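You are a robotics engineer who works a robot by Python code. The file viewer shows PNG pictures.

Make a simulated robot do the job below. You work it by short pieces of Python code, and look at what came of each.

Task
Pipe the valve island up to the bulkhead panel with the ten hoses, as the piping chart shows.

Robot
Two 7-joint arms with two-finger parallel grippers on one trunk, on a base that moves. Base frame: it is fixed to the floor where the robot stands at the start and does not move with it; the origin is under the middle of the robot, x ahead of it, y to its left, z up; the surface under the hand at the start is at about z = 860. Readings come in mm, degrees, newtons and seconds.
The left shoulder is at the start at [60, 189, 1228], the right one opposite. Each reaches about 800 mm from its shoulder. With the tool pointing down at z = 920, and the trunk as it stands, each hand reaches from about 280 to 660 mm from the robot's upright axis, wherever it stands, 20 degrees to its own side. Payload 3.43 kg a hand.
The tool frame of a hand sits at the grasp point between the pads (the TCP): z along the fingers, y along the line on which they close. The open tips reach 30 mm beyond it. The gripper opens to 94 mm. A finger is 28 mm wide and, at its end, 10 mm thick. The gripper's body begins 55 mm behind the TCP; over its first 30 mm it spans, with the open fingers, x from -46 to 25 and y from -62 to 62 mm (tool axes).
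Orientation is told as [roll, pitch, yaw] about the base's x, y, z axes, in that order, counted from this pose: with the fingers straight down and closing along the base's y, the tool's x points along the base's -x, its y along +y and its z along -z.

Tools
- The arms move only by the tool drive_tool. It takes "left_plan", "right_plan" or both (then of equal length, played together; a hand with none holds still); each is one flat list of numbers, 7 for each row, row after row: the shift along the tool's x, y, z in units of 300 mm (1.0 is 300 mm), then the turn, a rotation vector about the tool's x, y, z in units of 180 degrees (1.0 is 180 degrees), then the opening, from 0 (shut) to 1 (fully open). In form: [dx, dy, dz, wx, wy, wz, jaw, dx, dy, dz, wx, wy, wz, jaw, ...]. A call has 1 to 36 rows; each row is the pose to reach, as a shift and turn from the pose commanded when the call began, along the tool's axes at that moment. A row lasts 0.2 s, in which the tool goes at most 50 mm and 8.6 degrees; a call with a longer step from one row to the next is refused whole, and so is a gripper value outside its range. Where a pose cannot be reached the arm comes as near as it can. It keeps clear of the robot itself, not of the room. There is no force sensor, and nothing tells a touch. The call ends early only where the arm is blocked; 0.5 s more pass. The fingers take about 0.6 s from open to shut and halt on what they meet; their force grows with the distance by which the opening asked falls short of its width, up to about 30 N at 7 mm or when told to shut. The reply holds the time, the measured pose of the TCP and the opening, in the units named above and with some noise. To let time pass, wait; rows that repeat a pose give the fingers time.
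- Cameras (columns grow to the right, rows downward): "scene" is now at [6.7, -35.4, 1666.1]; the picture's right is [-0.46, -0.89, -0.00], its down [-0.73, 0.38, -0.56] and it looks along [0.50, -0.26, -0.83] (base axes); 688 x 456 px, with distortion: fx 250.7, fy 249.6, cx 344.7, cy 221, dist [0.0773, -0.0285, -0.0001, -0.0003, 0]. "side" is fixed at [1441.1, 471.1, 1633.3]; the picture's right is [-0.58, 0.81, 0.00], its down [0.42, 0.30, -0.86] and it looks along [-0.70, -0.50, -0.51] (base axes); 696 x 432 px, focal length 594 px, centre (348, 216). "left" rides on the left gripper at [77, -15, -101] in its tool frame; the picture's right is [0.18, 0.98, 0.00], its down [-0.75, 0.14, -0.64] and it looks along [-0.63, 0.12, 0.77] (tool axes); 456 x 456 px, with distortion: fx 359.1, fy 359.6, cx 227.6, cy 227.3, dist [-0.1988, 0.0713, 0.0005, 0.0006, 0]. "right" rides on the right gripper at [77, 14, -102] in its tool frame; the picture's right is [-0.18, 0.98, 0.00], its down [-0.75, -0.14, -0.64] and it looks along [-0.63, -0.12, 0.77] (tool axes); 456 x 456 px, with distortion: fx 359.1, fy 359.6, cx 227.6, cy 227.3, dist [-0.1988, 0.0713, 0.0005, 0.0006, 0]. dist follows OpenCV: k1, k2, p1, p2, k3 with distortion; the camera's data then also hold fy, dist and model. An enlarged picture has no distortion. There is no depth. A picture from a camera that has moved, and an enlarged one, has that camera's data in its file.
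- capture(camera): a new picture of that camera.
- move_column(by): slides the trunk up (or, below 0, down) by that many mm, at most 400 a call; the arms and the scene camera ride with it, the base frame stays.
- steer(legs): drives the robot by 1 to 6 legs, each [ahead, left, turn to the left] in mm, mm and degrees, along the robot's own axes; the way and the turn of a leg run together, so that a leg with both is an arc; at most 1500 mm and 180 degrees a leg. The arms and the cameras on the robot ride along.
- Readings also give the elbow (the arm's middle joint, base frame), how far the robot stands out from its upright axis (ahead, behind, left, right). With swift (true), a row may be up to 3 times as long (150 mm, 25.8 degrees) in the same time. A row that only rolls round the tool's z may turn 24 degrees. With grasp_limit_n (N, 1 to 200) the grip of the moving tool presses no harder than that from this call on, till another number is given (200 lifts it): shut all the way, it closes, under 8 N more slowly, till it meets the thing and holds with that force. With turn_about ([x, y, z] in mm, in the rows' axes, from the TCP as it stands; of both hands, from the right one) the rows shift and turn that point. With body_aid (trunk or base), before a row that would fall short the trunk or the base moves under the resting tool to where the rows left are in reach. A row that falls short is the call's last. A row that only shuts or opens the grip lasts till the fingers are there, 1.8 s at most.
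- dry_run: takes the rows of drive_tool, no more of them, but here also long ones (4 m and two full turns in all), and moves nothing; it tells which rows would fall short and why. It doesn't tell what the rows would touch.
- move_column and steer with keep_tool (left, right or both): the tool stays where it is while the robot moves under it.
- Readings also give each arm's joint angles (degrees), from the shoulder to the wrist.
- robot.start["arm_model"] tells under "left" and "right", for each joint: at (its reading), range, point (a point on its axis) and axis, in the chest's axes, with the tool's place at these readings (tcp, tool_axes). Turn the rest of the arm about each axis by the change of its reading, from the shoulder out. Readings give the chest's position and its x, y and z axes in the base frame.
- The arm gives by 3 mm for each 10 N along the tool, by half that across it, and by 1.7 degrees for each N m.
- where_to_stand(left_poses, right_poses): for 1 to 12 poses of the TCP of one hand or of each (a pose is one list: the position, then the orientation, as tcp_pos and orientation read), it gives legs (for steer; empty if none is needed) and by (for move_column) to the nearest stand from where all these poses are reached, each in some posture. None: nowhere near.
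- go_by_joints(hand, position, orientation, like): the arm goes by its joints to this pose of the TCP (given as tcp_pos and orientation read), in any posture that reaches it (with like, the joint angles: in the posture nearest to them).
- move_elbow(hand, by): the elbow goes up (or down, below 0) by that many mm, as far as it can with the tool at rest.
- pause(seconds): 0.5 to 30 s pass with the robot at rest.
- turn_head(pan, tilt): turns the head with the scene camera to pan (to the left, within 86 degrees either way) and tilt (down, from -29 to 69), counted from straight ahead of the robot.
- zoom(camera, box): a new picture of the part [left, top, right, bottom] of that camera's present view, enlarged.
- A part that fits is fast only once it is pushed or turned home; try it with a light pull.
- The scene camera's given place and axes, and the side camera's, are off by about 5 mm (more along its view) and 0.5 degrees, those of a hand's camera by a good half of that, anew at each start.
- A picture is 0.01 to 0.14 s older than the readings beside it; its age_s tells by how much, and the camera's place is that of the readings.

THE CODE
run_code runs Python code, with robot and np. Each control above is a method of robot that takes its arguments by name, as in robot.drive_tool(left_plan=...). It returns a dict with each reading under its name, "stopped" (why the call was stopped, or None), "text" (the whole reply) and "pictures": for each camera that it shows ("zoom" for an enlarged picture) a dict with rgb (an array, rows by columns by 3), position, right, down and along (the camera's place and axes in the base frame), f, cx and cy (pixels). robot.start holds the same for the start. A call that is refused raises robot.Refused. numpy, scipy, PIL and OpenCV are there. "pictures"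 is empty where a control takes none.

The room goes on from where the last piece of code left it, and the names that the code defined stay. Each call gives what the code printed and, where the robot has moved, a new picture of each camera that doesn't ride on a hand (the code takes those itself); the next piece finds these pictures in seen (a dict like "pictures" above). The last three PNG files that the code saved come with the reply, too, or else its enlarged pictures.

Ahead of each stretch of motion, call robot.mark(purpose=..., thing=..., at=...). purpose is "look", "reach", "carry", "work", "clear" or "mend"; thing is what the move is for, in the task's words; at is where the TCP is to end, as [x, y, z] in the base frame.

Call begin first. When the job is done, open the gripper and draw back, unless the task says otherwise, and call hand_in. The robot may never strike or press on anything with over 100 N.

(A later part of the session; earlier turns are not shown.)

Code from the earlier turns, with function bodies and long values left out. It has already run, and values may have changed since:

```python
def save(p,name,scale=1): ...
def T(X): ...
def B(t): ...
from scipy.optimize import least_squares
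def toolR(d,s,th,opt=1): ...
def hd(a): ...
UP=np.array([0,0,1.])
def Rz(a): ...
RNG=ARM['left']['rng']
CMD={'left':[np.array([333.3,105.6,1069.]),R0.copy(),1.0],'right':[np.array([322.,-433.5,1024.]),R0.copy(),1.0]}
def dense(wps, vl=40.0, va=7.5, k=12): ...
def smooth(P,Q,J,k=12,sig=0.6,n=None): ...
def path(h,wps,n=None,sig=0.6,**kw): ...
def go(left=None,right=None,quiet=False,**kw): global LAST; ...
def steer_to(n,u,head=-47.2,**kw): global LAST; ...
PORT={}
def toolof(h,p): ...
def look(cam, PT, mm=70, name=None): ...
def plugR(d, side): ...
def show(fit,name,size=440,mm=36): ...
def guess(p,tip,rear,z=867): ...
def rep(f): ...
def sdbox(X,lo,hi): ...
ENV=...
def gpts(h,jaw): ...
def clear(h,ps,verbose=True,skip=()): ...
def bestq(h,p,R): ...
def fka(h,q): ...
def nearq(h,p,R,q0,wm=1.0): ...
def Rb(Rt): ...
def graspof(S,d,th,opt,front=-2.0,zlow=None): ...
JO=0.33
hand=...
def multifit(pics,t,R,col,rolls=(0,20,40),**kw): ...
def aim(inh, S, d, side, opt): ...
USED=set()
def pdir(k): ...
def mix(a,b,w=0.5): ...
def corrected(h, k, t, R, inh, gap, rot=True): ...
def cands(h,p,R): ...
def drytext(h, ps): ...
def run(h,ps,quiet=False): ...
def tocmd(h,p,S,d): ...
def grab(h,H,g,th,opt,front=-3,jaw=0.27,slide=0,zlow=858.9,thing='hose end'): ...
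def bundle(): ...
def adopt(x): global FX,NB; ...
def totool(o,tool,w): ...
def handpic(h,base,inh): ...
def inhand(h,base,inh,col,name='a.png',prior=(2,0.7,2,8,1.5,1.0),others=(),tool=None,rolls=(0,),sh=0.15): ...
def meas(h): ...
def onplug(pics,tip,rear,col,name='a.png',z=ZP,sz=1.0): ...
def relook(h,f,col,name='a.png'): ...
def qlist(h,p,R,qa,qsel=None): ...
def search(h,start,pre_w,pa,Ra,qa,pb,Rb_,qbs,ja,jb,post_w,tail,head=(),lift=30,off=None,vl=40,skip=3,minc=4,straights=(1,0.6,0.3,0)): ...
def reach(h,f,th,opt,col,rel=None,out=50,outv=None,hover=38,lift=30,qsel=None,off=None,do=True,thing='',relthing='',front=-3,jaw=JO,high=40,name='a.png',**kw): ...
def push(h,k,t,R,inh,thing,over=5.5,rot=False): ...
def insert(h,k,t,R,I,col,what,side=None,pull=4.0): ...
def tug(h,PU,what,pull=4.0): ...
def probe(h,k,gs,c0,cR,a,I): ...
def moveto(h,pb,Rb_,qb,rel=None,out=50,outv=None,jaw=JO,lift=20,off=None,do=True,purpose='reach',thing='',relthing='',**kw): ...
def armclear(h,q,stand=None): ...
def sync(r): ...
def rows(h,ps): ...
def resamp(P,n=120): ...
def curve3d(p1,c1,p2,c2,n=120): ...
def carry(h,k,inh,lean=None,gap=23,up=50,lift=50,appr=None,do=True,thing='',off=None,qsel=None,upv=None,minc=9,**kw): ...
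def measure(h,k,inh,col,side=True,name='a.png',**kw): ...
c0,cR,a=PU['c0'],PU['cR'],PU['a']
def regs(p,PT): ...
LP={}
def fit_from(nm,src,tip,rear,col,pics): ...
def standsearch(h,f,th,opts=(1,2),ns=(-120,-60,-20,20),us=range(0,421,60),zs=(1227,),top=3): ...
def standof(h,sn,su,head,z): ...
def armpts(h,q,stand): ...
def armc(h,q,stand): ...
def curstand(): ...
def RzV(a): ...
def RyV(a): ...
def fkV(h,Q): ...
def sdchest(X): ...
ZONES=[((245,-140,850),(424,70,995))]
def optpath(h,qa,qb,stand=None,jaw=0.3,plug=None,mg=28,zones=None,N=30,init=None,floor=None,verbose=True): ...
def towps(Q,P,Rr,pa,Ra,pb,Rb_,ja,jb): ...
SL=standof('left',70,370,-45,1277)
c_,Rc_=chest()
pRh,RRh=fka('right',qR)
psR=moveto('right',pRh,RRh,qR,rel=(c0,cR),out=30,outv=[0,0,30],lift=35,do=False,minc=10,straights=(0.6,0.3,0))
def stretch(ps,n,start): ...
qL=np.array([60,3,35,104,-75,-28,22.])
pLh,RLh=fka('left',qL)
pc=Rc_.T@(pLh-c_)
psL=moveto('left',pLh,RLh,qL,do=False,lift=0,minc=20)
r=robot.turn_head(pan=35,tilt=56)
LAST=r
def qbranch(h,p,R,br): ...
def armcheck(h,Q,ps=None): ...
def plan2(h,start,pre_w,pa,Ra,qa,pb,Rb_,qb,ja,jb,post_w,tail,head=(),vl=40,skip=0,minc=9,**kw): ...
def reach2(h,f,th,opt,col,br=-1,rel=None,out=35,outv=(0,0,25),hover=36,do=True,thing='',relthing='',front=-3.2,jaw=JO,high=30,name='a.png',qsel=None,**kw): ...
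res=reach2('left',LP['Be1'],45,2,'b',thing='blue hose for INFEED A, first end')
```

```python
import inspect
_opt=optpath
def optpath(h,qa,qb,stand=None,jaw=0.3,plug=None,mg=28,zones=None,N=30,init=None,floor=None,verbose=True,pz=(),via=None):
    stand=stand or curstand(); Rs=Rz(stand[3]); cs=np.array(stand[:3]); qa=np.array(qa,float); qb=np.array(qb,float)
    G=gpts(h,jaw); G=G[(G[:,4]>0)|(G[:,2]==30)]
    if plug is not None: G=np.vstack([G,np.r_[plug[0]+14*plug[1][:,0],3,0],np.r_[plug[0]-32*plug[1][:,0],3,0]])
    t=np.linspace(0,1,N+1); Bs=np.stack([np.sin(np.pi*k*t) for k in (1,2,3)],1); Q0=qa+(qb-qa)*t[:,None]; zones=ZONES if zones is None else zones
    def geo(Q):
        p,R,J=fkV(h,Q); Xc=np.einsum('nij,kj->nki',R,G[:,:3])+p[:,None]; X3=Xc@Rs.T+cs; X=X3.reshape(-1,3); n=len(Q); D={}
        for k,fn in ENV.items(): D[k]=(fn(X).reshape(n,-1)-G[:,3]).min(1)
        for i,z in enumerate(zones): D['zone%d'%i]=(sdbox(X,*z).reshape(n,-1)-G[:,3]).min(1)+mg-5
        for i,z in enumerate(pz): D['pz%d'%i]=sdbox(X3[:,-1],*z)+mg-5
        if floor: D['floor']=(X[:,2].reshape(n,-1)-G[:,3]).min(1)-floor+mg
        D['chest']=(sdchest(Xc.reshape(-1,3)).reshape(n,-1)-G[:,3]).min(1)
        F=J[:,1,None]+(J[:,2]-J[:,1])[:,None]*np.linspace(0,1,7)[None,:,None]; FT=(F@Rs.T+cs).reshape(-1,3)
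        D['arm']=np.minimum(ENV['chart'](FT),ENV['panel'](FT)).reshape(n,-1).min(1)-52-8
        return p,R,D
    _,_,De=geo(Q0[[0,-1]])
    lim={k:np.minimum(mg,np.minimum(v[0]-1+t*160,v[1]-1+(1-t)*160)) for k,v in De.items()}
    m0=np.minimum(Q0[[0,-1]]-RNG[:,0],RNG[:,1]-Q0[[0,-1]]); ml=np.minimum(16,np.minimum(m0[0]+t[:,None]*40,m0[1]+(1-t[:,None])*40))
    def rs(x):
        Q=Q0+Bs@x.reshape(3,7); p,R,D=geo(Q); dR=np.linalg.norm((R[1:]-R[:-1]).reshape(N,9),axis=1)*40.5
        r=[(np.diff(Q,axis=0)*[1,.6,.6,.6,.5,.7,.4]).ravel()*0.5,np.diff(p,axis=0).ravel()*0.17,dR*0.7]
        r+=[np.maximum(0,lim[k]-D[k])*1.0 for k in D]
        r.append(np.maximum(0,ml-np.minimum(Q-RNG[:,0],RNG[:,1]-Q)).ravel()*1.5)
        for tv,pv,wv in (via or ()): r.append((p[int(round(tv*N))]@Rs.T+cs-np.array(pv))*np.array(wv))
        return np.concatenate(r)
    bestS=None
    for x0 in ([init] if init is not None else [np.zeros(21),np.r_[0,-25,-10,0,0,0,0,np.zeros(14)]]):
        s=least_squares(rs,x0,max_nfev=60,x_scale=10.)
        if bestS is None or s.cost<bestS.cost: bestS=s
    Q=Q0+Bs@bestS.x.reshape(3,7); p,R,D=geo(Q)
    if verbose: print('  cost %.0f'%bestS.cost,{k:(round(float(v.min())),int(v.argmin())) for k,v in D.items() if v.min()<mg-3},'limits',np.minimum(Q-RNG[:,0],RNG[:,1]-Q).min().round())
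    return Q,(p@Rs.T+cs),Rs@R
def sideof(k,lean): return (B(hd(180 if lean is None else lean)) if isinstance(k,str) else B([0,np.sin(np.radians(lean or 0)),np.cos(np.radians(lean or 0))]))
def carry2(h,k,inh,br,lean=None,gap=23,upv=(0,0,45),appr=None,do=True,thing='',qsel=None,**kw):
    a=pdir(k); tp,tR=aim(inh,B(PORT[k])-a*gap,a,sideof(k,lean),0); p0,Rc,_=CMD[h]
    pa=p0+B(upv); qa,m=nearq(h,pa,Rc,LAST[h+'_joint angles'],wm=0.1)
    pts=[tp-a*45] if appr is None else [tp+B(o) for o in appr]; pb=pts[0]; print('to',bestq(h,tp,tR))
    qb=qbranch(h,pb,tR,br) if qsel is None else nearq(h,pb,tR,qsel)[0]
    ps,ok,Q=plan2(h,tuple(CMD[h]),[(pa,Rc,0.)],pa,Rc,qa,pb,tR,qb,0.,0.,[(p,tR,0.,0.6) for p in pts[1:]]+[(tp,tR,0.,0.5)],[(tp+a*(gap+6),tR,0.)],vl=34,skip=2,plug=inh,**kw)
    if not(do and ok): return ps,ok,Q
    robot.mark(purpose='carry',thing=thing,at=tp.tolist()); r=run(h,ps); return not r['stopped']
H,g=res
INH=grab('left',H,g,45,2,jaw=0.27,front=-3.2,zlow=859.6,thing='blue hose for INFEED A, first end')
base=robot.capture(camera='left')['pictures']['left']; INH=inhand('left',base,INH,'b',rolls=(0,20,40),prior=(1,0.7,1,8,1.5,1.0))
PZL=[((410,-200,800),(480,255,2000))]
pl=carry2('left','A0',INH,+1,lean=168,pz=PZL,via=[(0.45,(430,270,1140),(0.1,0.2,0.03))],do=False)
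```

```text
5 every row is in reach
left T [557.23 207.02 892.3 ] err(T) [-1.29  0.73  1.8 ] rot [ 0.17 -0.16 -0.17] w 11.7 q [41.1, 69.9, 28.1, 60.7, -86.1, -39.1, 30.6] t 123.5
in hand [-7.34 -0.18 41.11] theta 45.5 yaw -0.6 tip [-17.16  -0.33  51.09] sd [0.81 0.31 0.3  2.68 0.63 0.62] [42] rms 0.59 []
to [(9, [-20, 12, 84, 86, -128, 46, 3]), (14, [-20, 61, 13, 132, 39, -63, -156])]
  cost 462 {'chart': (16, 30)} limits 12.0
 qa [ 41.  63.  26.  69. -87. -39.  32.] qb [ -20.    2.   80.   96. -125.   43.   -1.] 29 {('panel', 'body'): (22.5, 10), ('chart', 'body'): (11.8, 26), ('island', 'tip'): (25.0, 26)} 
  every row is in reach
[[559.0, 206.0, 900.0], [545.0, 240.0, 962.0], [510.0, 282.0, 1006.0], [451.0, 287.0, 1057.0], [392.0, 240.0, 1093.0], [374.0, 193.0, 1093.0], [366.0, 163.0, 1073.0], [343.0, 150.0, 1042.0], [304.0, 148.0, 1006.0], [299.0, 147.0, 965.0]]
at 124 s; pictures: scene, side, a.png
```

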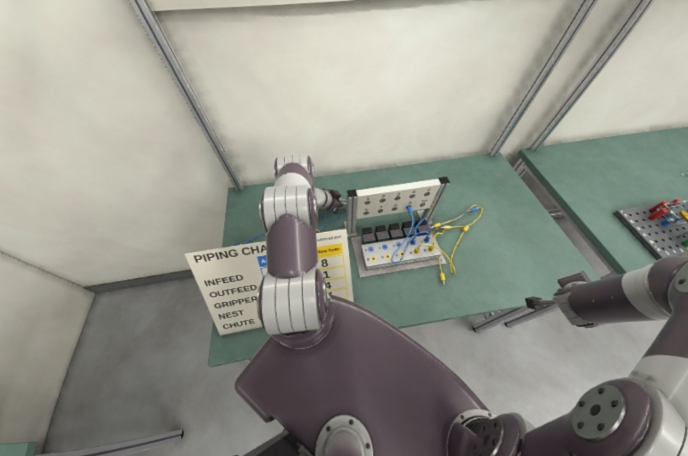

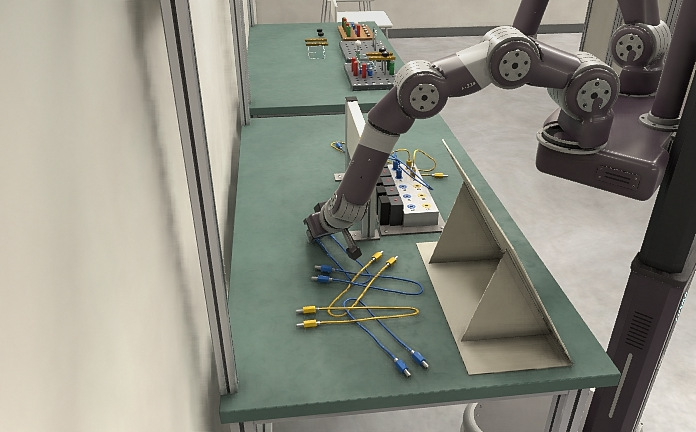

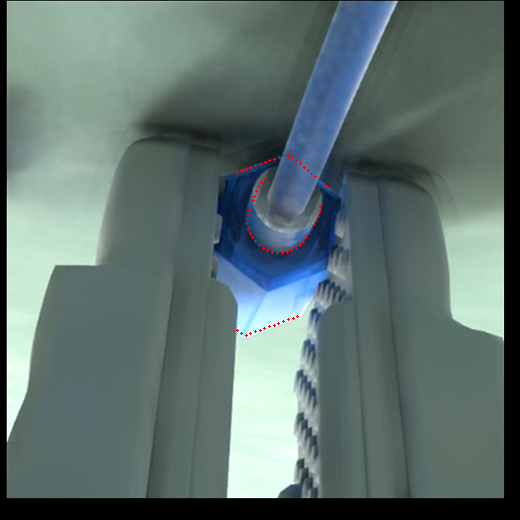

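```python
ok=carry2('left','A0',INH,+1,lean=180,pz=PZL,via=[(0.45,(430,270,1140),(0.1,0.2,0.03))],thing='blue hose end to INFEED port A',minc=15)
if ok is True:
    save(robot.capture(camera='left')['pictures']['left'],'b.png',1.3); look('side',[420,250,900],300,name='c.png')
    t,R,I=measure('left','A0',INH,'b',prior=(2,.7,2,8,3,1))
```

```text
to [(11, [-24, 17, 80, 82, -109, 44, -2]), (14, [-24, 56, 17, 124, 55, -53, -158])]
  cost 457 {} limits 13.0
 qa [ 41.  63.  26.  69. -87. -39.  32.] qb [ -24.    4.   81.   88. -103.   42.  -10.] 26 {('panel', 'tip'): (24.3, 12), ('panel', 'body'): (24.2, 12), ('island', 'tip'): (25.0, 23)} 
  every row is in reach
[[559.0, 206.0, 900.0], [542.0, 234.0, 951.0], [494.0, 270.0, 988.0], [437.0, 276.0, 1033.0], [393.0, 254.0, 1072.0], [378.0, 190.0, 1093.0], [347.0, 117.0, 1070.0], [302.0, 138.0, 1008.0], [299.0, 142.0, 965.0]]
left T [299.87 142.36 961.6 ] err(T) [ 1.04 -0.01 -0.95] rot [-0.1   0.13  0.18] w 11.7 q [-24.1, 28.5, 63.1, 93.6, -115.5, 46.6, 7.7] t 129.6
ports [('A1', 1.0), ('A2', 1.0), ('B2', 0.6)] corr T [ 0.2  -0.67 -0.17] [ 0.02 -0.02 -0.07] res [0.1, -0.0, 0.0, -0.0, -0.3, 0.2]
registered side 3 [0.02 0.04] [0.04 0.01]
in hand [-7.17 -0.22 40.59] theta 44.6 yaw -0.4 tip [-17.14  -0.31  50.42] sd [0.24 0.11 0.22 2.15 0.44 0.28] [35, 113] rms 0.56 [[0.0, 0.0]]
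tip - port (T) [ 1.08 -0.33  9.03] gap of shoulder 23.13 tilt [-0.98 -0.29  0.01]
at 130 s; pictures: scene, side, b.png, c.png, a.png
```

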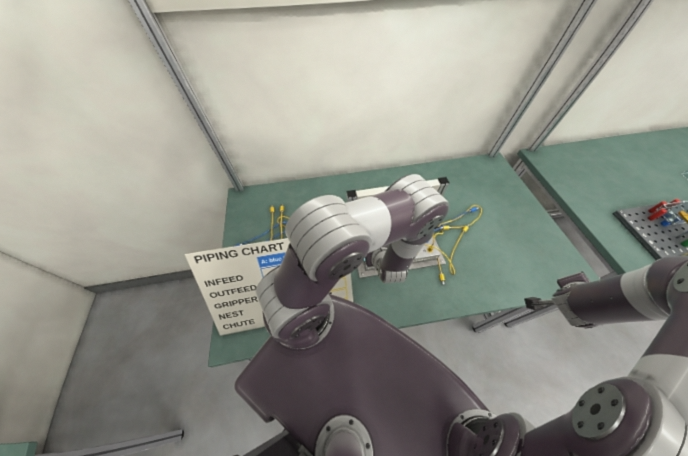

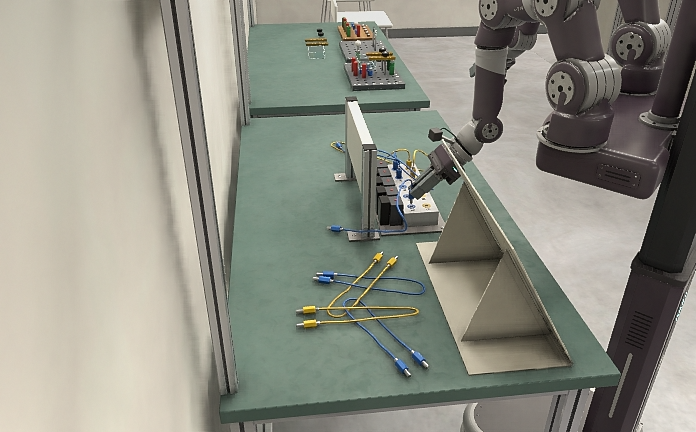

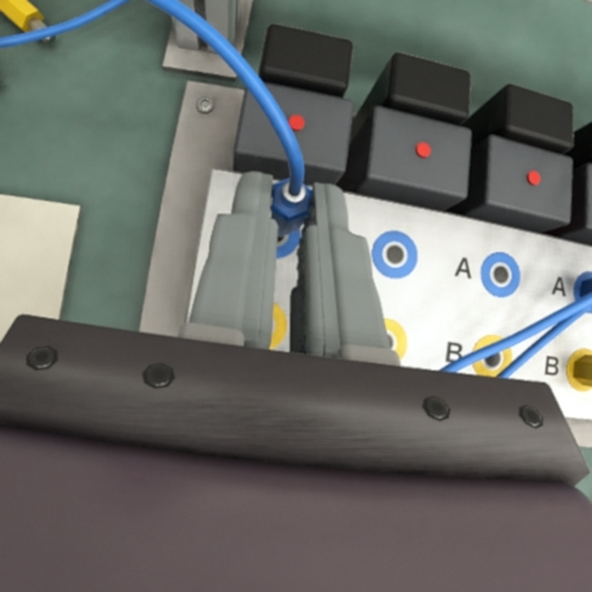

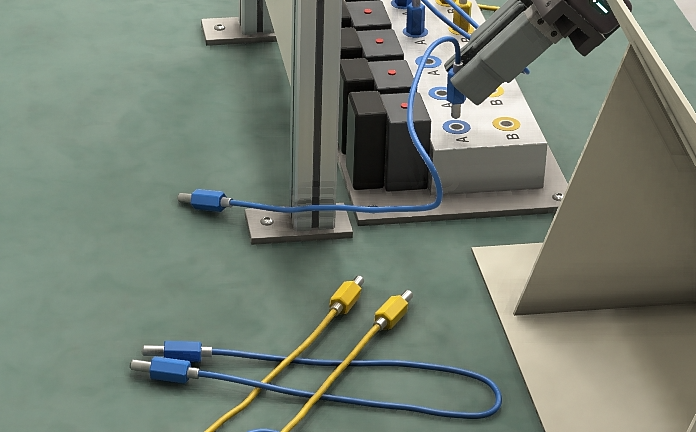

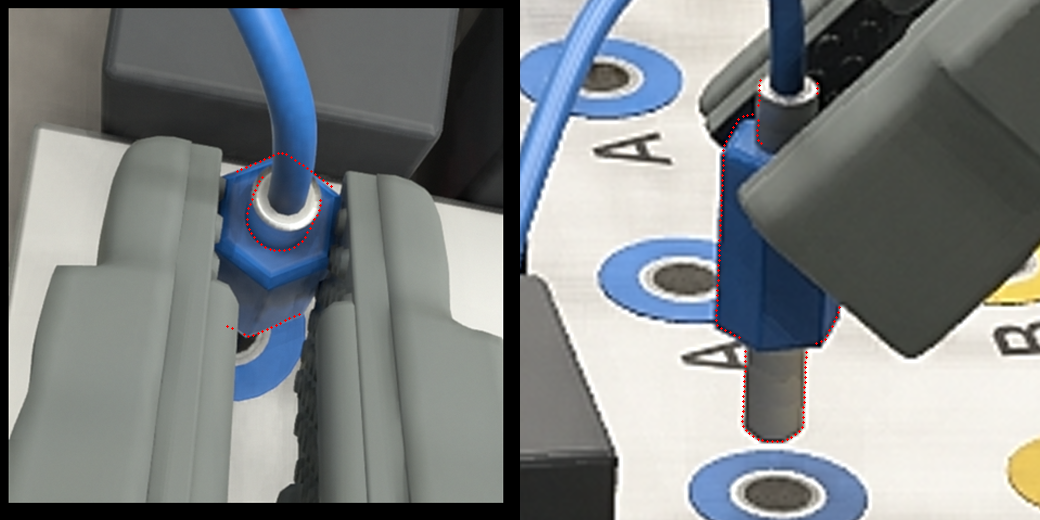

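```python
Pd=look('side',[420,250,900],300); Pz=look('side',[505,170,868]); tA,RA,IA=t,R,I
fit_from('A0free',Pd,(179,197),(232,203),'b',[Pz]); show(LP['A0free'],'a.png',500,60)
for th in (10,20,30,36):
    for opt in (1,2):
        gp,gR=graspof(LP['A0free']['t'],LP['A0free']['R'][:,0],th,opt,front=-3); print(th,opt,end=' '); clear('left',[(gp,gR,0.3)])
```

```text
A0free shoulder T [519.84 157.55 865.64] head -38.4 pitch -12.8 roll 50.3 sd [0.95 3.88 0.52 4.25 0.89 0.83] sh [[-0.0, 0.0]] [164] rms 0.67
10 1 clearance<25: {('table', 'tip'): (0.5, 0), ('panel', 'tip'): (23.7, 0), ('panel', 'body'): (-13.5, 0), ('panel', 'wrist'): (-30.0, 0)}
10 2 clearance<25: {('table', 'tip'): (0.5, 0), ('panel', 'tip'): (23.7, 0), ('panel', 'body'): (-13.1, 0), ('panel', 'cam'): (-10.9, 0), ('panel', 'wrist'): (-30.0, 0)}
20 1 clearance<25: {('table', 'tip'): (0.5, 0), ('panel', 'tip'): (22.1, 0), ('panel', 'body'): (-12.6, 0), ('panel', 'wrist'): (-42.8, 0)}
20 2 clearance<25: {('table', 'tip'): (0.5, 0), ('panel', 'tip'): (22.1, 0), ('panel', 'body'): (-12.4, 0), ('panel', 'cam'): (2.6, 0), ('panel', 'wrist'): (-42.8, 0)}
30 1 clearance<25: {('table', 'tip'): (0.5, 0), ('coils', 'body'): (21.5, 0), ('panel', 'tip'): (21.2, 0), ('panel', 'body'): (-14.8, 0), ('panel', 'wrist'): (-40.3, 0)}
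30 2 clearance<25: {('table', 'tip'): (0.5, 0), ('coils', 'body'): (21.5, 0), ('panel', 'tip'): (21.2, 0), ('panel', 'body'): (-14.8, 0), ('panel', 'cam'): (18.7, 0), ('panel', 'wrist'): (-40.3, 0)}
36 1 clearance<25: {('table', 'tip'): (0.5, 0), ('table', 'body'): (24.6, 0), ('coils', 'body'): (17.3, 0), ('panel', 'tip'): (21.0, 0), ('panel', 'body'): (-10.7, 0), ('panel', 'cam'): (18.1, 0), ('panel', 'wrist'): (-32.9, 0)}
36 2 clearance<25: {('table', 'tip'): (0.5, 0), ('table', 'body'): (24.6, 0), ('coils', 'body'): (17.3, 0), ('panel', 'tip'): (21.0, 0), ('panel', 'body'): (-10.7, 0), ('panel', 'wrist'): (-32.9, 0)}
at 130 s; pictures: a.png
```

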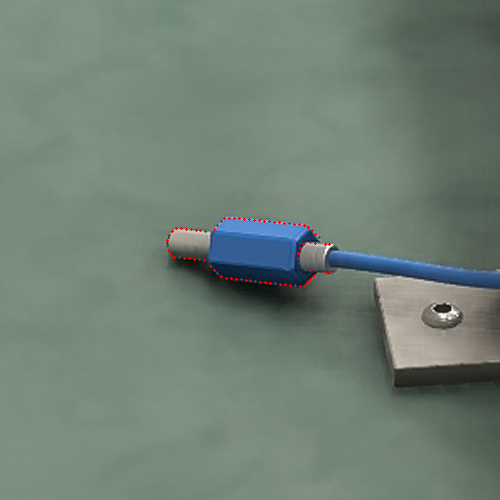

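```python
def insert(h,k,t,R,I,col,what,side=None,pull=1.9):
    side=isinstance(k,str) if side is None else side
    e,d=t+R@(I[0]+14.1*I[1][:,0])-B(PORT[k]),R@I[1][:,0]; a=pdir(k)
    def safe(I2):
        dt=np.linalg.norm(I2[0]+14*I2[1][:,0]-I[0]-14*I[1][:,0]); da=np.degrees(np.linalg.norm(I2[1][:,0]-I[1][:,0]))
        if dt>0.7 or da>1.5: print('in-hand fit differs by %.1f mm %.1f deg'%(dt,da)); return False
        return True
    if -(e@a)>5 or np.linalg.norm(e-a*(e@a))>2 or np.degrees(np.linalg.norm(d-a))>1.2:
        cp,cR=corrected(h,k,t,R,I,17.5)
        robot.mark(purpose='carry',thing=what,at=cp.tolist()); go(quiet=True,**{h:path(h,[(cp,cR,0.)],vl=10,sig=0.35)})
        t,R,I2=measure(h,k,I,col,side=side)
        if not safe(I2): return dict(fail='fit',t=t,R=R,I=I,I2=I2)
        I=mix(I,I2); e=t+R@(I[0]+14.1*I[1][:,0])-B(PORT[k])
        if np.linalg.norm(e-a*(e@a))>2.5: print('still far off'); return dict(fail='off',t=t,R=R,I=I)
    PU=push(h,k,t,R,I,'push '+what,over=6)
    if PU is None: return dict(fail='entry',t=t,R=R,I=I)
    USED.add(k); t,R,I2=measure(h,k,I,col,side=side); gap=-(t+R@I2[0]-B(PORT[k]))@a; gap0=-(t+R@I[0]-B(PORT[k]))@a
    print('GAP %.2f (with the earlier in-hand pose %.2f)'%(gap,gap0)); PU.update(t=t,R=R,I=I,gap=gap,gap0=gap0)
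    if gap0>0.5 or gap>1.0: print('NOT HOME?'); return PU
    return tug(h,PU,what,pull)
PU=insert('left','A0',tA,RA,IA,'b','blue hose into INFEED port A')
```

```text
ports [('A0', 0.3), ('A1', 1.0), ('A2', 1.0), ('B2', 0.6)] corr T [ 0.19  0.05 -0.76] [ 0.07 -0.02 -0.13] res [-0.3, -0.5, 0.1, -0.0, -0.0, 0.0, -0.2, 0.1]
registered side 4 [0.04 0.06] [0.03 0.01]
in hand [-7.1  -0.15 40.83] theta 44.0 yaw -0.2 tip [-17.17  -0.2   50.56] sd [0.26 0.13 0.22 2.39 0.44 0.3 ] [30, 119] rms 0.70 [[-0.0, -0.0]]
tip - port (T) [-0.12  0.09  3.75] gap of shoulder 17.85 tilt [-0.38 -0.05  0.  ]
halfway lag 0.4
home lag 4.9 w 11.7
ports [('B0', 0.3), ('A1', 1.0), ('B1', 0.8), ('A2', 1.0), ('B2', 0.6)] corr T [-0.01  0.05  0.26] [ 0.07 -0.01 -0.03] res [-0.1, 0.1, 0.1, -0.2, 0.1, 0.3, -0.1, 0.1, -0.2, -0.1]
registered side 2 [0.04 0.03] [0. 0.]
in hand [-7.39  0.29 41.25] theta 44.5 yaw 0.3 tip [-17.37   0.36  51.06] sd [0.31 0.17 0.3  2.58 0.59 0.41] [39, 107] rms 0.91 [[0.0, 0.0]]
tip - port (T) [  0.48  -0.45 -14.43] gap of shoulder -0.34 tilt [ 1.18 -0.48  0.01]
GAP -0.34 (with the earlier in-hand pose 0.21)
pull: moved out -0.11 lag 2.6
at 133 s; pictures: scene, side, a.png
```

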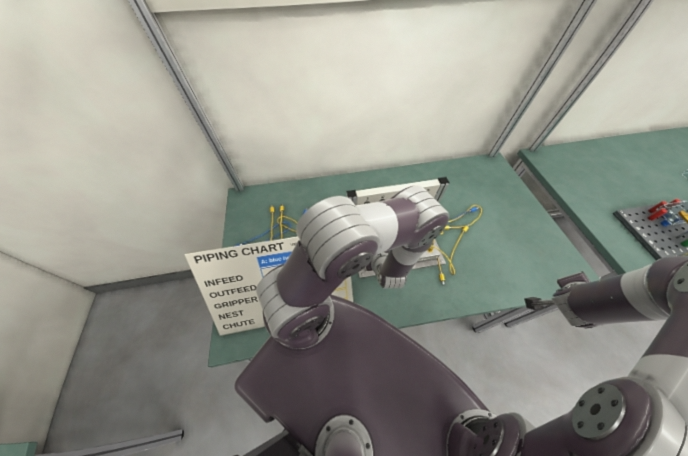

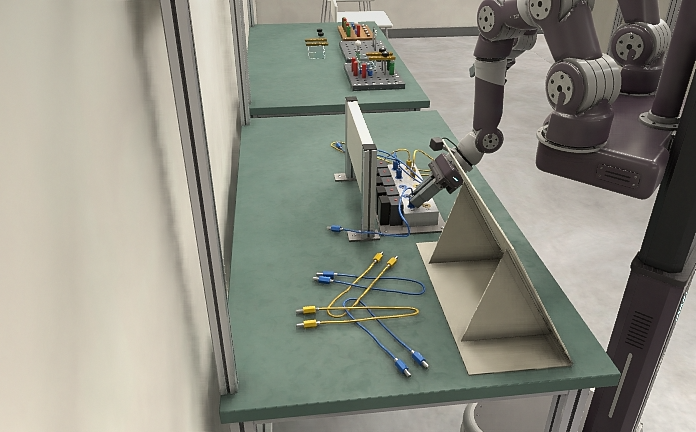

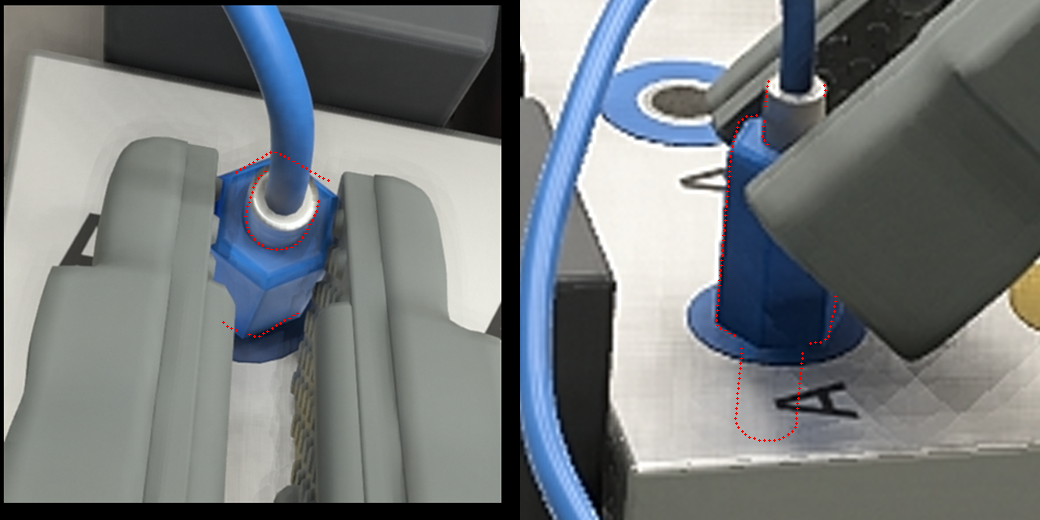

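```python
Dl5=look('side',[600,480,868]); f=multifit([Dl5],LP['Yd2']['t'],LP['Yd2']['R'],'y',prior=(5,5,.7,30,3,10),rngs=(3,2,1.2,.7,.5)); rep(f)
ZONES[:]=[((245,-140,850),(424,70,995)),((305,70,850),(424,200,975))]
res=reach2('left',LP['Yd2'],45,2,'y',rel=PU['rel'],out=30,outv=(0,0,30),thing='yellow hose for INFEED B, first end',relthing='blue hose in INFEED port A',minc=14)
```

```text
shoulder T [607.79 456.86 865.06] head -3.2 pitch -5.4 roll 13.2 sd [0.16 1.76 0.63 9.36 0.89 2.02] sh [[0.0, 0.0]] [185] rms 0.63
  cost 513 {} limits 8.0
 qa [ -30.   22.   63.   98. -108.   47.    6.] qb [ 60.  46.  44.  76. -24. -32.   8.] 30 {} 
  every row is in reach
[[293.0, 142.0, 948.0], [297.0, 140.0, 1025.0], [332.0, 149.0, 1086.0], [366.0, 178.0, 1130.0], [400.0, 223.0, 1145.0], [439.0, 274.0, 1124.0], [479.0, 320.0, 1083.0], [518.0, 366.0, 1036.0], [552.0, 415.0, 993.0], [573.0, 457.0, 946.0]]
left T [575.97 457.74 927.6 ] err(T) [ 2.3  -0.82  0.2 ] rot [-0.01 -0.3   0.04] w 30.5 q [59.6, 40.4, 69.8, 48.3, -29.7, -25.4, 14.8] t 141.1
arm clearance 21
shoulder T [603.81 456.96 867.38] head -3.2 pitch -6.2 roll 2.8 sd [0.91 0.09 0.35 1.51 0.35 0.23] sh [[0.0, -0.0]] [141] rms 0.61
at 141 s; pictures: scene, side, a.png
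```

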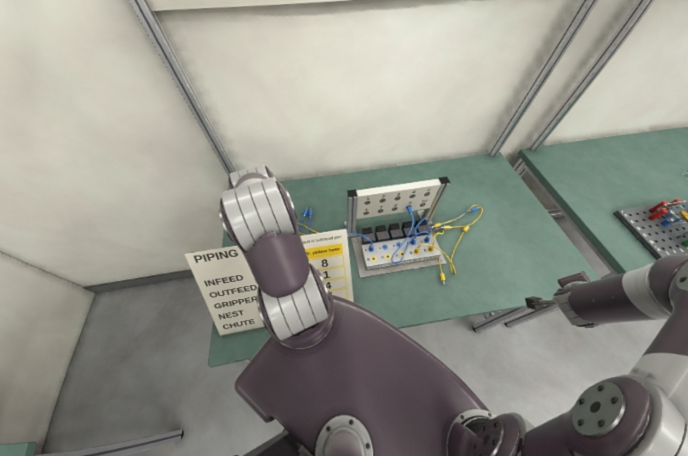

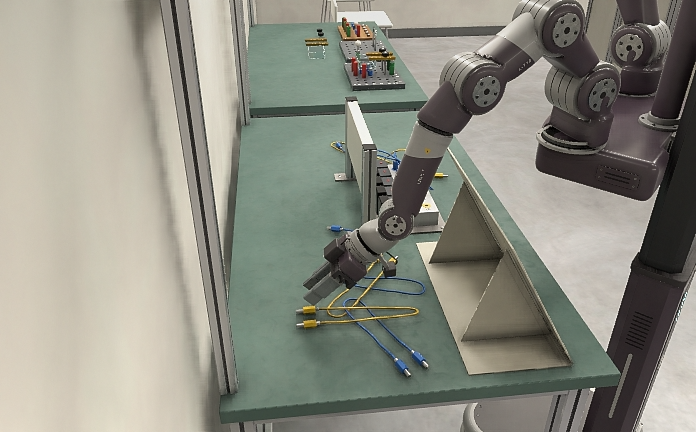

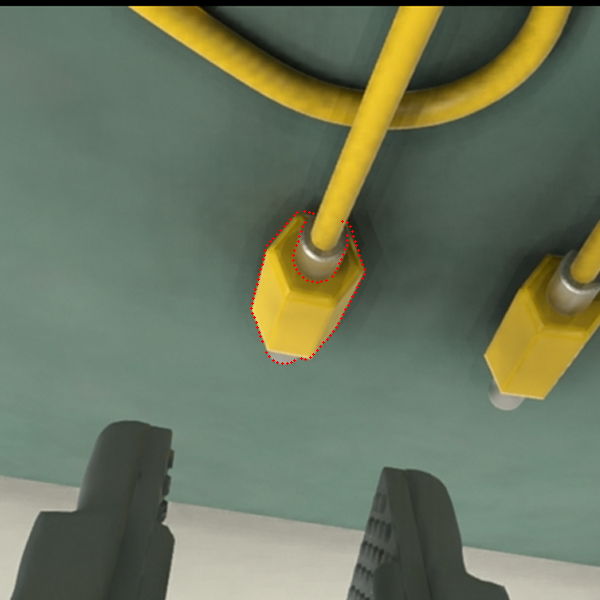

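```python
def elbow(h,by):
    global LAST
    r=robot.move_elbow(hand=h,by=by); LAST=r; print('elbow',r[h+'_joint angles'],'clearance',armc(h,r[h+'_joint angles'],curstand()),T(meas(h)-CMD[h][0]))
def fuse(h,f,col,name='a.png',sidepic=None):
    H=hand(h,look(h,T(f['t']-8*f['R'][:,0]),90)); D=sidepic or look('side',T(f['t']))
    D=dict(D)
    if sidepic is None: D['hand']=H['hand']
    g=multifit([H,D],f['t'],f['R'],col,prior=(8,8,1.5,10,5,10),shift=[0.0,0.8],rngs=(5,3,2,1.2,.7,.5)); rep(g); show(g,name,500,48); return H,g
robot.mark(purpose='reach',thing='yellow hose for INFEED B, first end',at=CMD['left'][0].tolist())
elbow('left',30)
H,g=fuse('left',f,'y',sidepic=Dl5)
```

```text
elbow [59.6, 52.1, 43.4, 72.2, -22.4, -33.7, 6.6] clearance 44 [ 2.58 -0.95  0.1 ]
shoulder T [606.89 457.23 866.08] head -3.3 pitch -5.5 roll 3.7 sd [0.59 0.08 0.24 1.6  0.22 0.23] sh [[0.0, -0.0], [0.9, -0.6]] [143, 185] rms 0.67
at 142 s; pictures: scene, side, a.png
```

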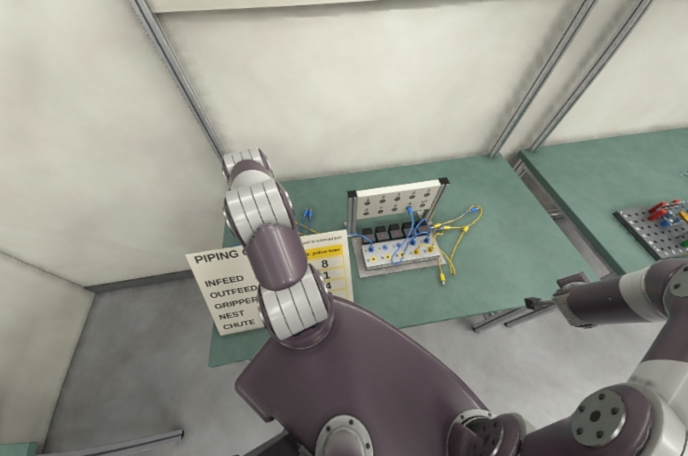

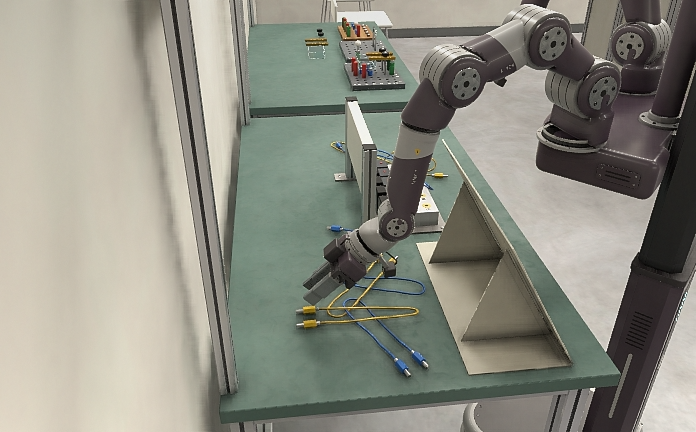

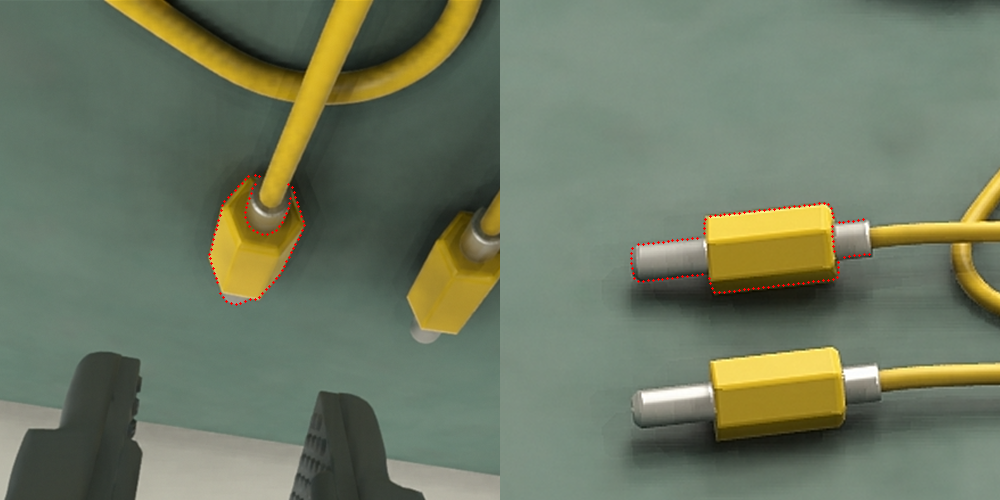

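```python
def grab(h,H,g,th,opt,front=-3,jaw=0.27,slide=0,zlow=859.7,thing='hose end'):
    S,d=tocmd(h,H,g['t'],g['R'][:,0]); gp,gR=graspof(S,d,th,opt,front=front,zlow=zlow); dh=np.array([d[0],d[1],0]); dh/=np.linalg.norm(dh)
    w=[(gp+UP*17+dh*slide,gR,jaw),(gp+dh*slide,gR,jaw,0.55)]+([(gp,gR,jaw,0.5)] if slide else [])
    ps=path(h,w,vl=25,sig=0.4)+[(gp,gR,0.0)]
    tx=drytext(h,ps); print(len(ps),tx)
    if not tx.startswith('every'): return None
    robot.mark(purpose='reach',thing=thing,at=gp.tolist()); run(h,ps)
    S2=S.copy(); S2[2]=866.2+(zlow-859.7)
    return (gR.T@(S2-gp),gR.T@plugR(d,g['R'][:,1]))
INH=grab('left',H,g,45,2,jaw=0.27,front=-2.6,zlow=859.7,thing='yellow hose for INFEED B, first end')
base=robot.capture(camera='left')['pictures']['left']; tl=toolof('left',base); Dg=look('side',T(g['t']))
INH=inhand('left',base,INH,'y',rolls=(0,20,40),prior=(1,0.7,1,8,2.5,1.0),others=[Dg],tool=tl,sh=1.5)
if 10<LAST['left_width']<16:
    ok=carry2('left','B0',INH,+1,lean=180,pz=PZL,thing='yellow hose end to INFEED port B',minc=15,appr=[(-5,0,62)])
    if ok is True:
        save(robot.capture(camera='left')['pictures']['left'],'b.png',1.3); look('side',[430,330,900],400,name='c.png')
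        t,R,I=measure('left','B0',INH,'y',prior=(2,.7,2,8,3,1))
```

```text
5 every row is in reach
left T [572.71 459.81 892.2 ] err(T) [ 0.49 -0.32  1.6 ] rot [ 0.   -0.   -0.04] w 13.5 q [60.2, 59.5, 42.7, 66.8, -23.3, -34.7, 6.2] t 144.0
in hand [-6.83 -0.12 42.19] theta 50.3 yaw 0.5 tip [-15.78  -0.    52.95] sd [0.71 0.12 0.2  1.6  0.42 0.36] [69, 91] rms 0.67 [[1.7, -0.6]]
to [(15, [-30, 17, 76, 88, -105, 40, -1]), (15, [-30, 53, 21, 125, 57, -47, -157])]
  cost 541 {} limits 17.0
 qa [ 60.  52.  42.  75. -24. -34.   7.] qb [-31.   1.  75.  97. -94.  38. -13.] 34 {('panel', 'tip'): (24.7, 10), ('panel', 'body'): (23.2, 10)} 
  every row is in reach
[[572.0, 460.0, 900.0], [557.0, 431.0, 966.0], [514.0, 376.0, 1020.0], [457.0, 304.0, 1063.0], [392.0, 235.0, 1083.0], [340.0, 194.0, 1083.0], [316.0, 177.0, 1071.0], [300.0, 166.0, 1056.0], [284.0, 156.0, 1042.0], [265.0, 146.0, 1030.0], [260.0, 142.0, 994.0], [263.0, 142.0, 965.0]]
left T [263.94 143.74 964.4 ] err(T) [ 1.22  1.52 -0.5 ] rot [ 0.15 -0.17  0.07] w 13.5 q [-29.6, 17.6, 74.2, 89.3, -106.6, 40.2, 0.9] t 151.9
ports [('B0', 0.4), ('A1', 1.0), ('B1', 1.0), ('A2', 1.0), ('B2', 0.8)] corr T [-0.12 -0.76  0.77] [-0.   -0.03 -0.06] res [0.1, 0.2, 0.1, -0.1, -0.1, 0.0, -0.0, -0.0, -0.1, 0.1]
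registered side 4 [0.02 0.04] [0.01 0.02]
in hand [-7.29 -0.16 42.77] theta 49.6 yaw 0.0 tip [-16.36  -0.15  53.44] sd [0.24 0.09 0.13 1.42 0.29 0.27] [57, 116] rms 0.55 [[0.2, 0.0]]
tip - port (T) [1.17 1.4  8.61] gap of shoulder 22.71 tilt [-0.45  0.57  0.  ]
at 152 s; pictures: scene, side, b.png, c.png, a.png
```

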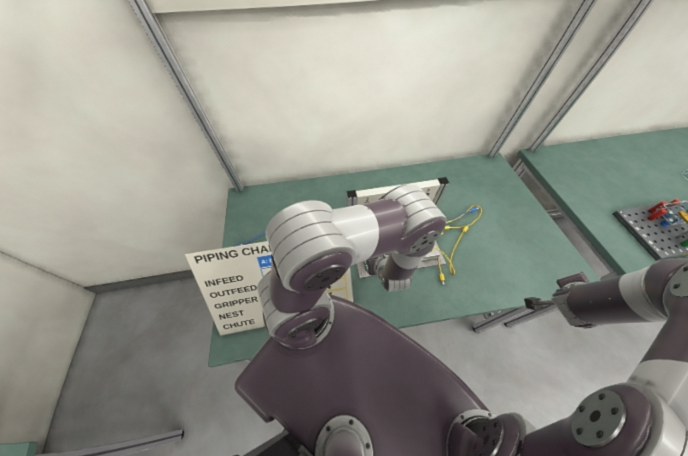

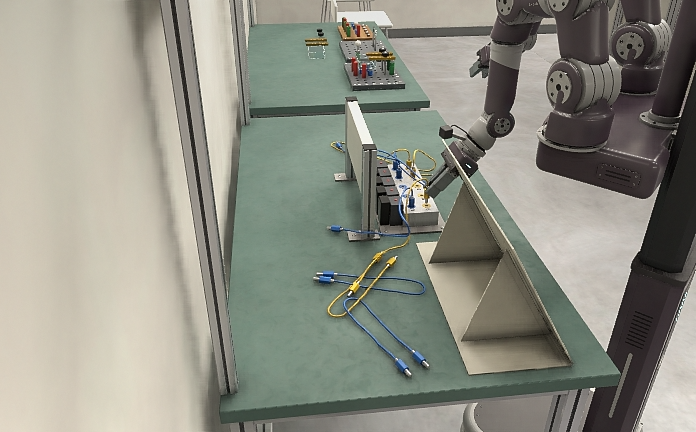

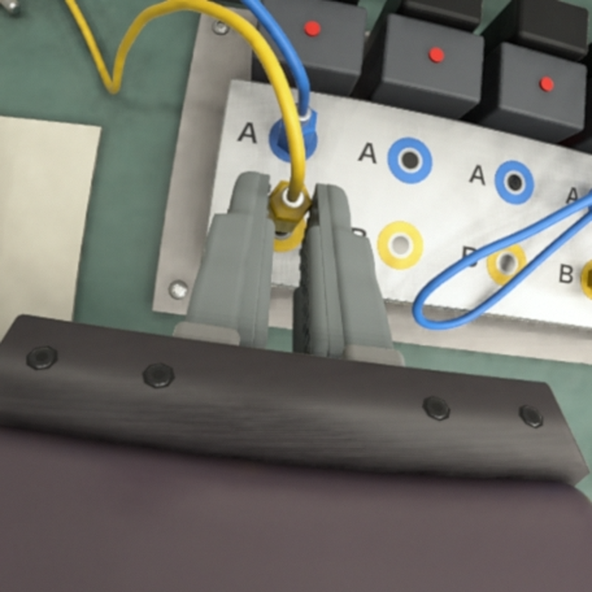

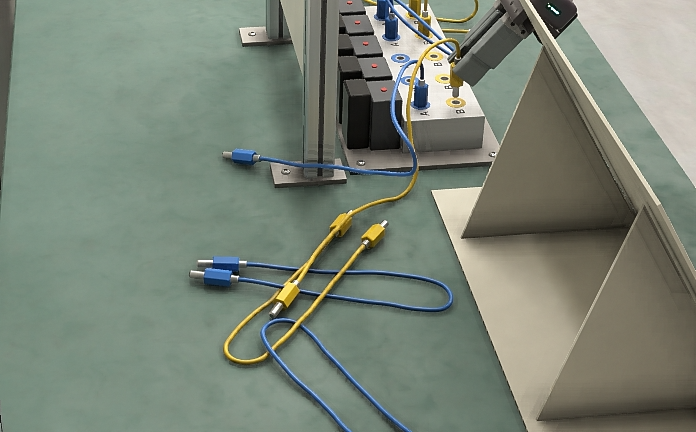

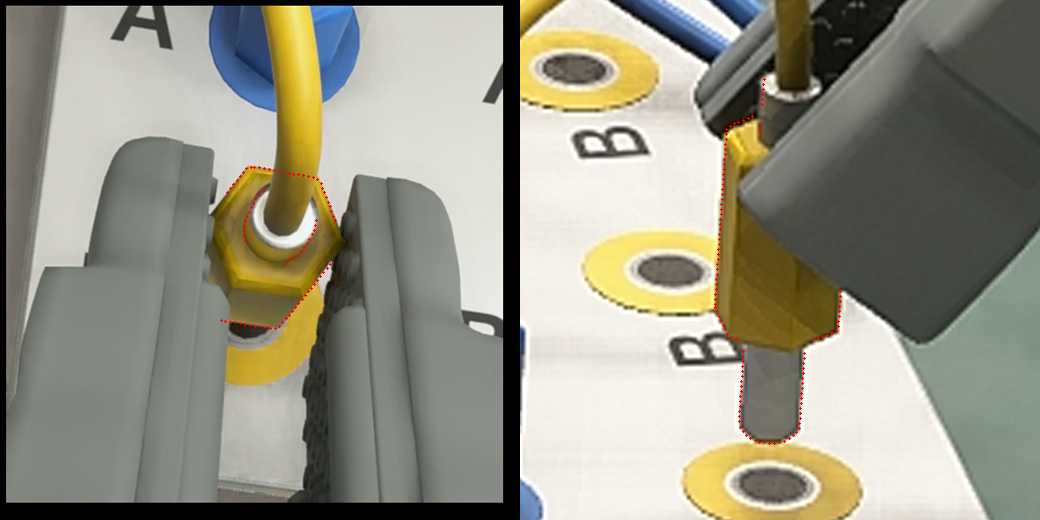

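```python
PU=insert('left','B0',t,R,I,'y','yellow hose into INFEED port B')
Pd=look('side',[480,370,868],name='b.png'); Ps=look('scene',[480,370,868],name='c.png')
```

```text
ports [('A1', 1.0), ('B1', 1.0), ('A2', 1.0), ('B2', 0.8)] corr T [-0.47  0.18 -0.54] [ 0.05 -0.05 -0.15] res [0.1, -0.1, -0.0, 0.0, 0.1, 0.0, -0.3, 0.0]
registered side 4 [0.04 0.04] [0.   0.02]
in hand [-7.34 -0.15 42.88] theta 49.5 yaw 0.2 tip [-16.44  -0.1   53.53] sd [0.27 0.17 0.23 1.55 0.47 0.45] [58, 112] rms 0.56 [[0.1, 0.0]]
tip - port (T) [-0.11 -0.15  3.27] gap of shoulder 17.37 tilt [-0.19 -0.06  0.  ]
halfway lag 0.0
home lag 4.1 w 13.5
ports [('A1', 1.0), ('B1', 1.0), ('A2', 1.0), ('B2', 0.8)] corr T [0.05 0.53 0.32] [ 0.1  -0.06 -0.01] res [0.1, -0.3, 0.1, 0.3, -0.1, 0.0, -0.2, -0.0]
registered side 1 [0.04 0.02] [0. 0.]
in hand [-7.51 -0.13 42.62] theta 48.7 yaw -0.2 tip [-16.75  -0.18  53.14] sd [0.29 0.19 0.24 1.56 0.51 0.49] [54, 92] rms 0.71 [[0.1, 0.0]]
tip - port (T) [ -0.28   0.09 -14.36] gap of shoulder -0.26 tilt [0.04 0.4  0.  ]
GAP -0.26 (with the earlier in-hand pose -0.29)
pull: moved out 0.16 lag 2.1
at 156 s; pictures: scene, side, a.png, b.png, c.png
```

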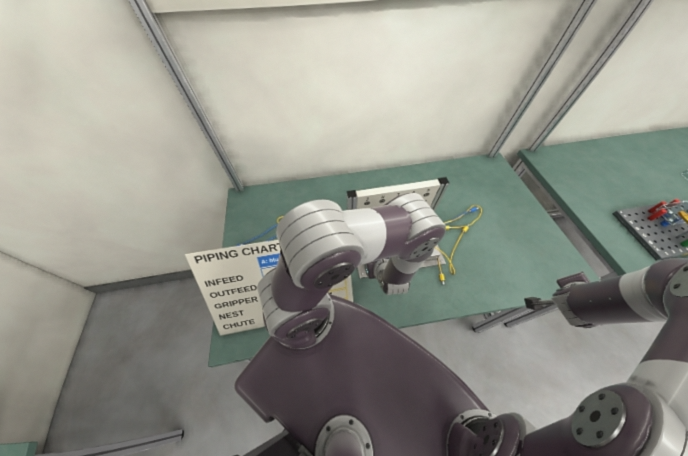

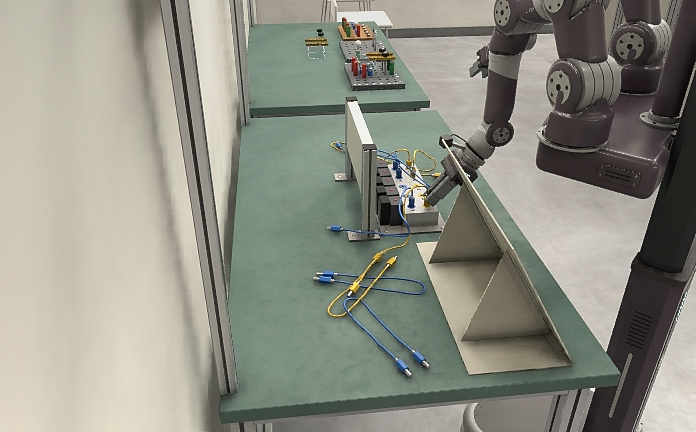

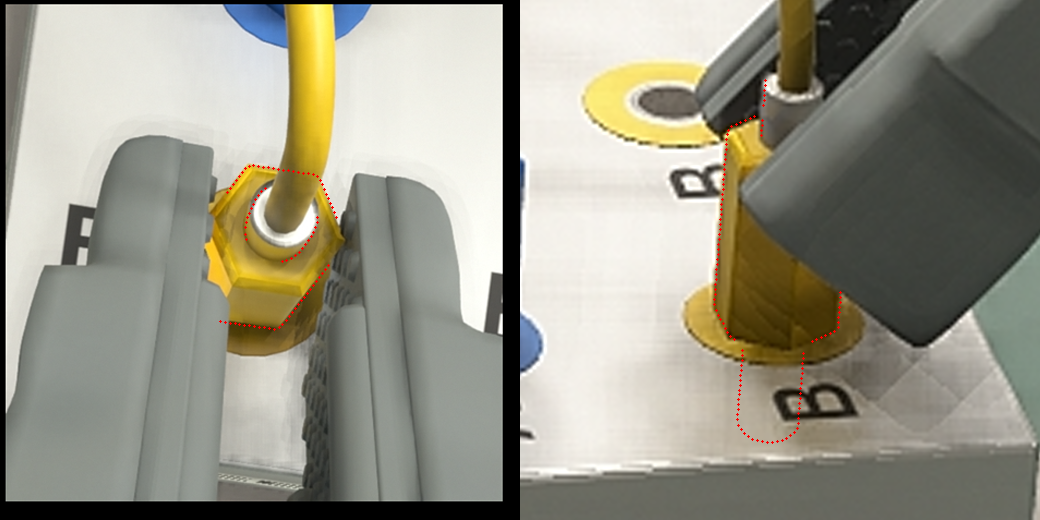

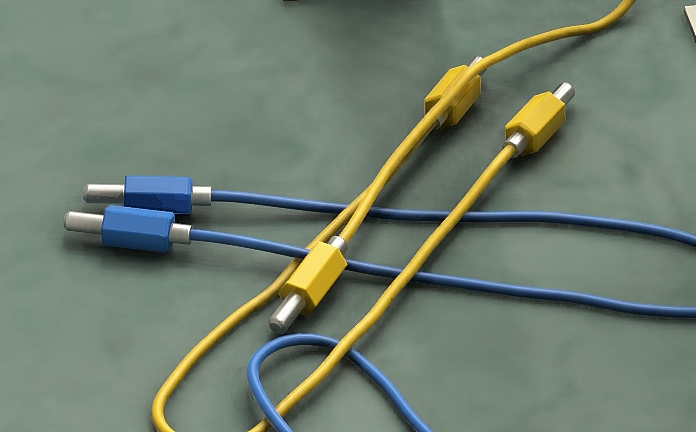

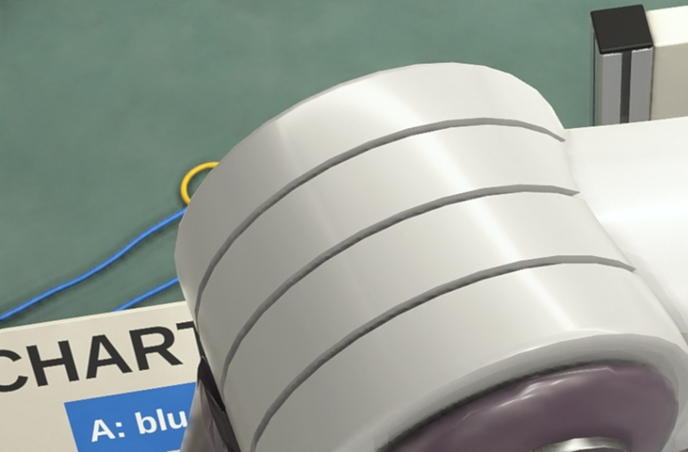

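```python
t_,R_=guess(Pd,(279,325),(341,242),z=869)
f=multifit([Pd],t_,R_,'y',prior=(5,5,1.0,30,10,15),rngs=(4,3,2,1.2,.7,.5)); rep(f); show(f,'b.png',500,45)
gp,gR=graspof(f['t'],f['R'][:,0],27,2); print(bestq('left',gp,gR)); clear('left',[(gp,gR,0.3)])
bR=Rb(toolR(hd(0),UP,35,2)); print(bestq('left',B(PORT[8]-[15,0,0])-30*bR[:,2],bR))
```

```text
shoulder T [505.81 413.92 869.05] head 53.7 pitch -7.3 roll -12.5 sd [1.12 0.52 0.96 2.54 0.82 0.44] sh [[0.0, 0.0]] [160] rms 0.55
[(30, [37, 43, 62, 57, -80, 24, 138]), (51, [37, 51, 43, 74, 87, -24, -27])]
clearance<25: {('table', 'tip'): (0.5, 0)}
[(25, [-13, 42, 27, 91, -91, 29, 143]), (51, [-13, 33, 44, 79, 97, -29, -45])]
at 156 s; pictures: b.png
```

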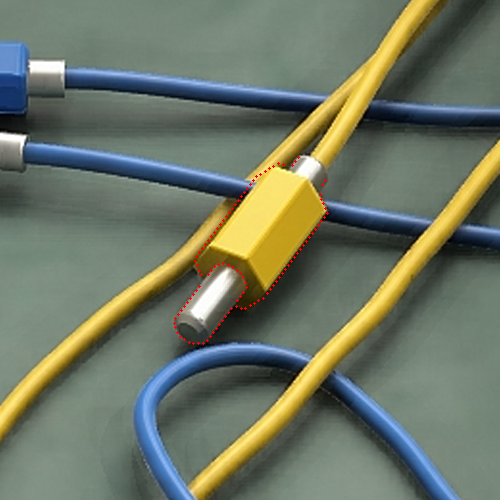

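```python
ZONES[:]=[((245,-140,850),(424,70,995)),((265,70,850),(424,200,990))]
res=reach2('left',f,28,2,'y',br=+1,rel=PU['rel'],out=25,outv=(0,0,40),hover=40,thing='INFEED B hose, second end',relthing='yellow hose in INFEED port B',minc=14)
if res: H,g=fuse('left',f,'y',sidepic=Pd); save(H,'b.png',1.5)
```

```text
cost 625 {'zone1': (20, 0)} limits 15.0
 qa [-34.   9.  72.  97. -99.  40.  -3.] qb [ 36.  34.  51.  77. -81.  25. 139.] 35 {} 
  every row is in reach
[[258.0, 141.0, 953.0], [262.0, 140.0, 1025.0], [296.0, 143.0, 1073.0], [336.0, 154.0, 1116.0], [378.0, 171.0, 1146.0], [423.0, 196.0, 1163.0], [458.0, 231.0, 1158.0], [480.0, 275.0, 1130.0], [485.0, 316.0, 1088.0], [485.0, 349.0, 1040.0], [487.0, 377.0, 991.0], [488.0, 390.0, 937.0]]
left T [489.25 388.81 932.8 ] err(T) [ 0.8  -1.51 -0.62] rot [-0.1  -0.14  0.15] w 30.5 q [35.8, 27.2, 84.2, 40.1, -61.1, 28.5, 117.9] t 164.9
arm clearance 33
shoulder T [500.86 405.7  870.87] head 53.5 pitch -9.3 roll 1.1 sd [0.96 0.06 0.6  2.56 0.45 0.22] sh [[0.0, -0.0]] [146] rms 0.72
shoulder T [503.52 410.34 866.45] head 53.3 pitch -7.7 roll -6.6 sd [0.54 0.13 0.34 1.56 0.3  0.16] sh [[-0.0, 0.0], [1.7, -0.3]] [149, 162] rms 0.75
at 165 s; pictures: scene, side, a.png, b.png
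```

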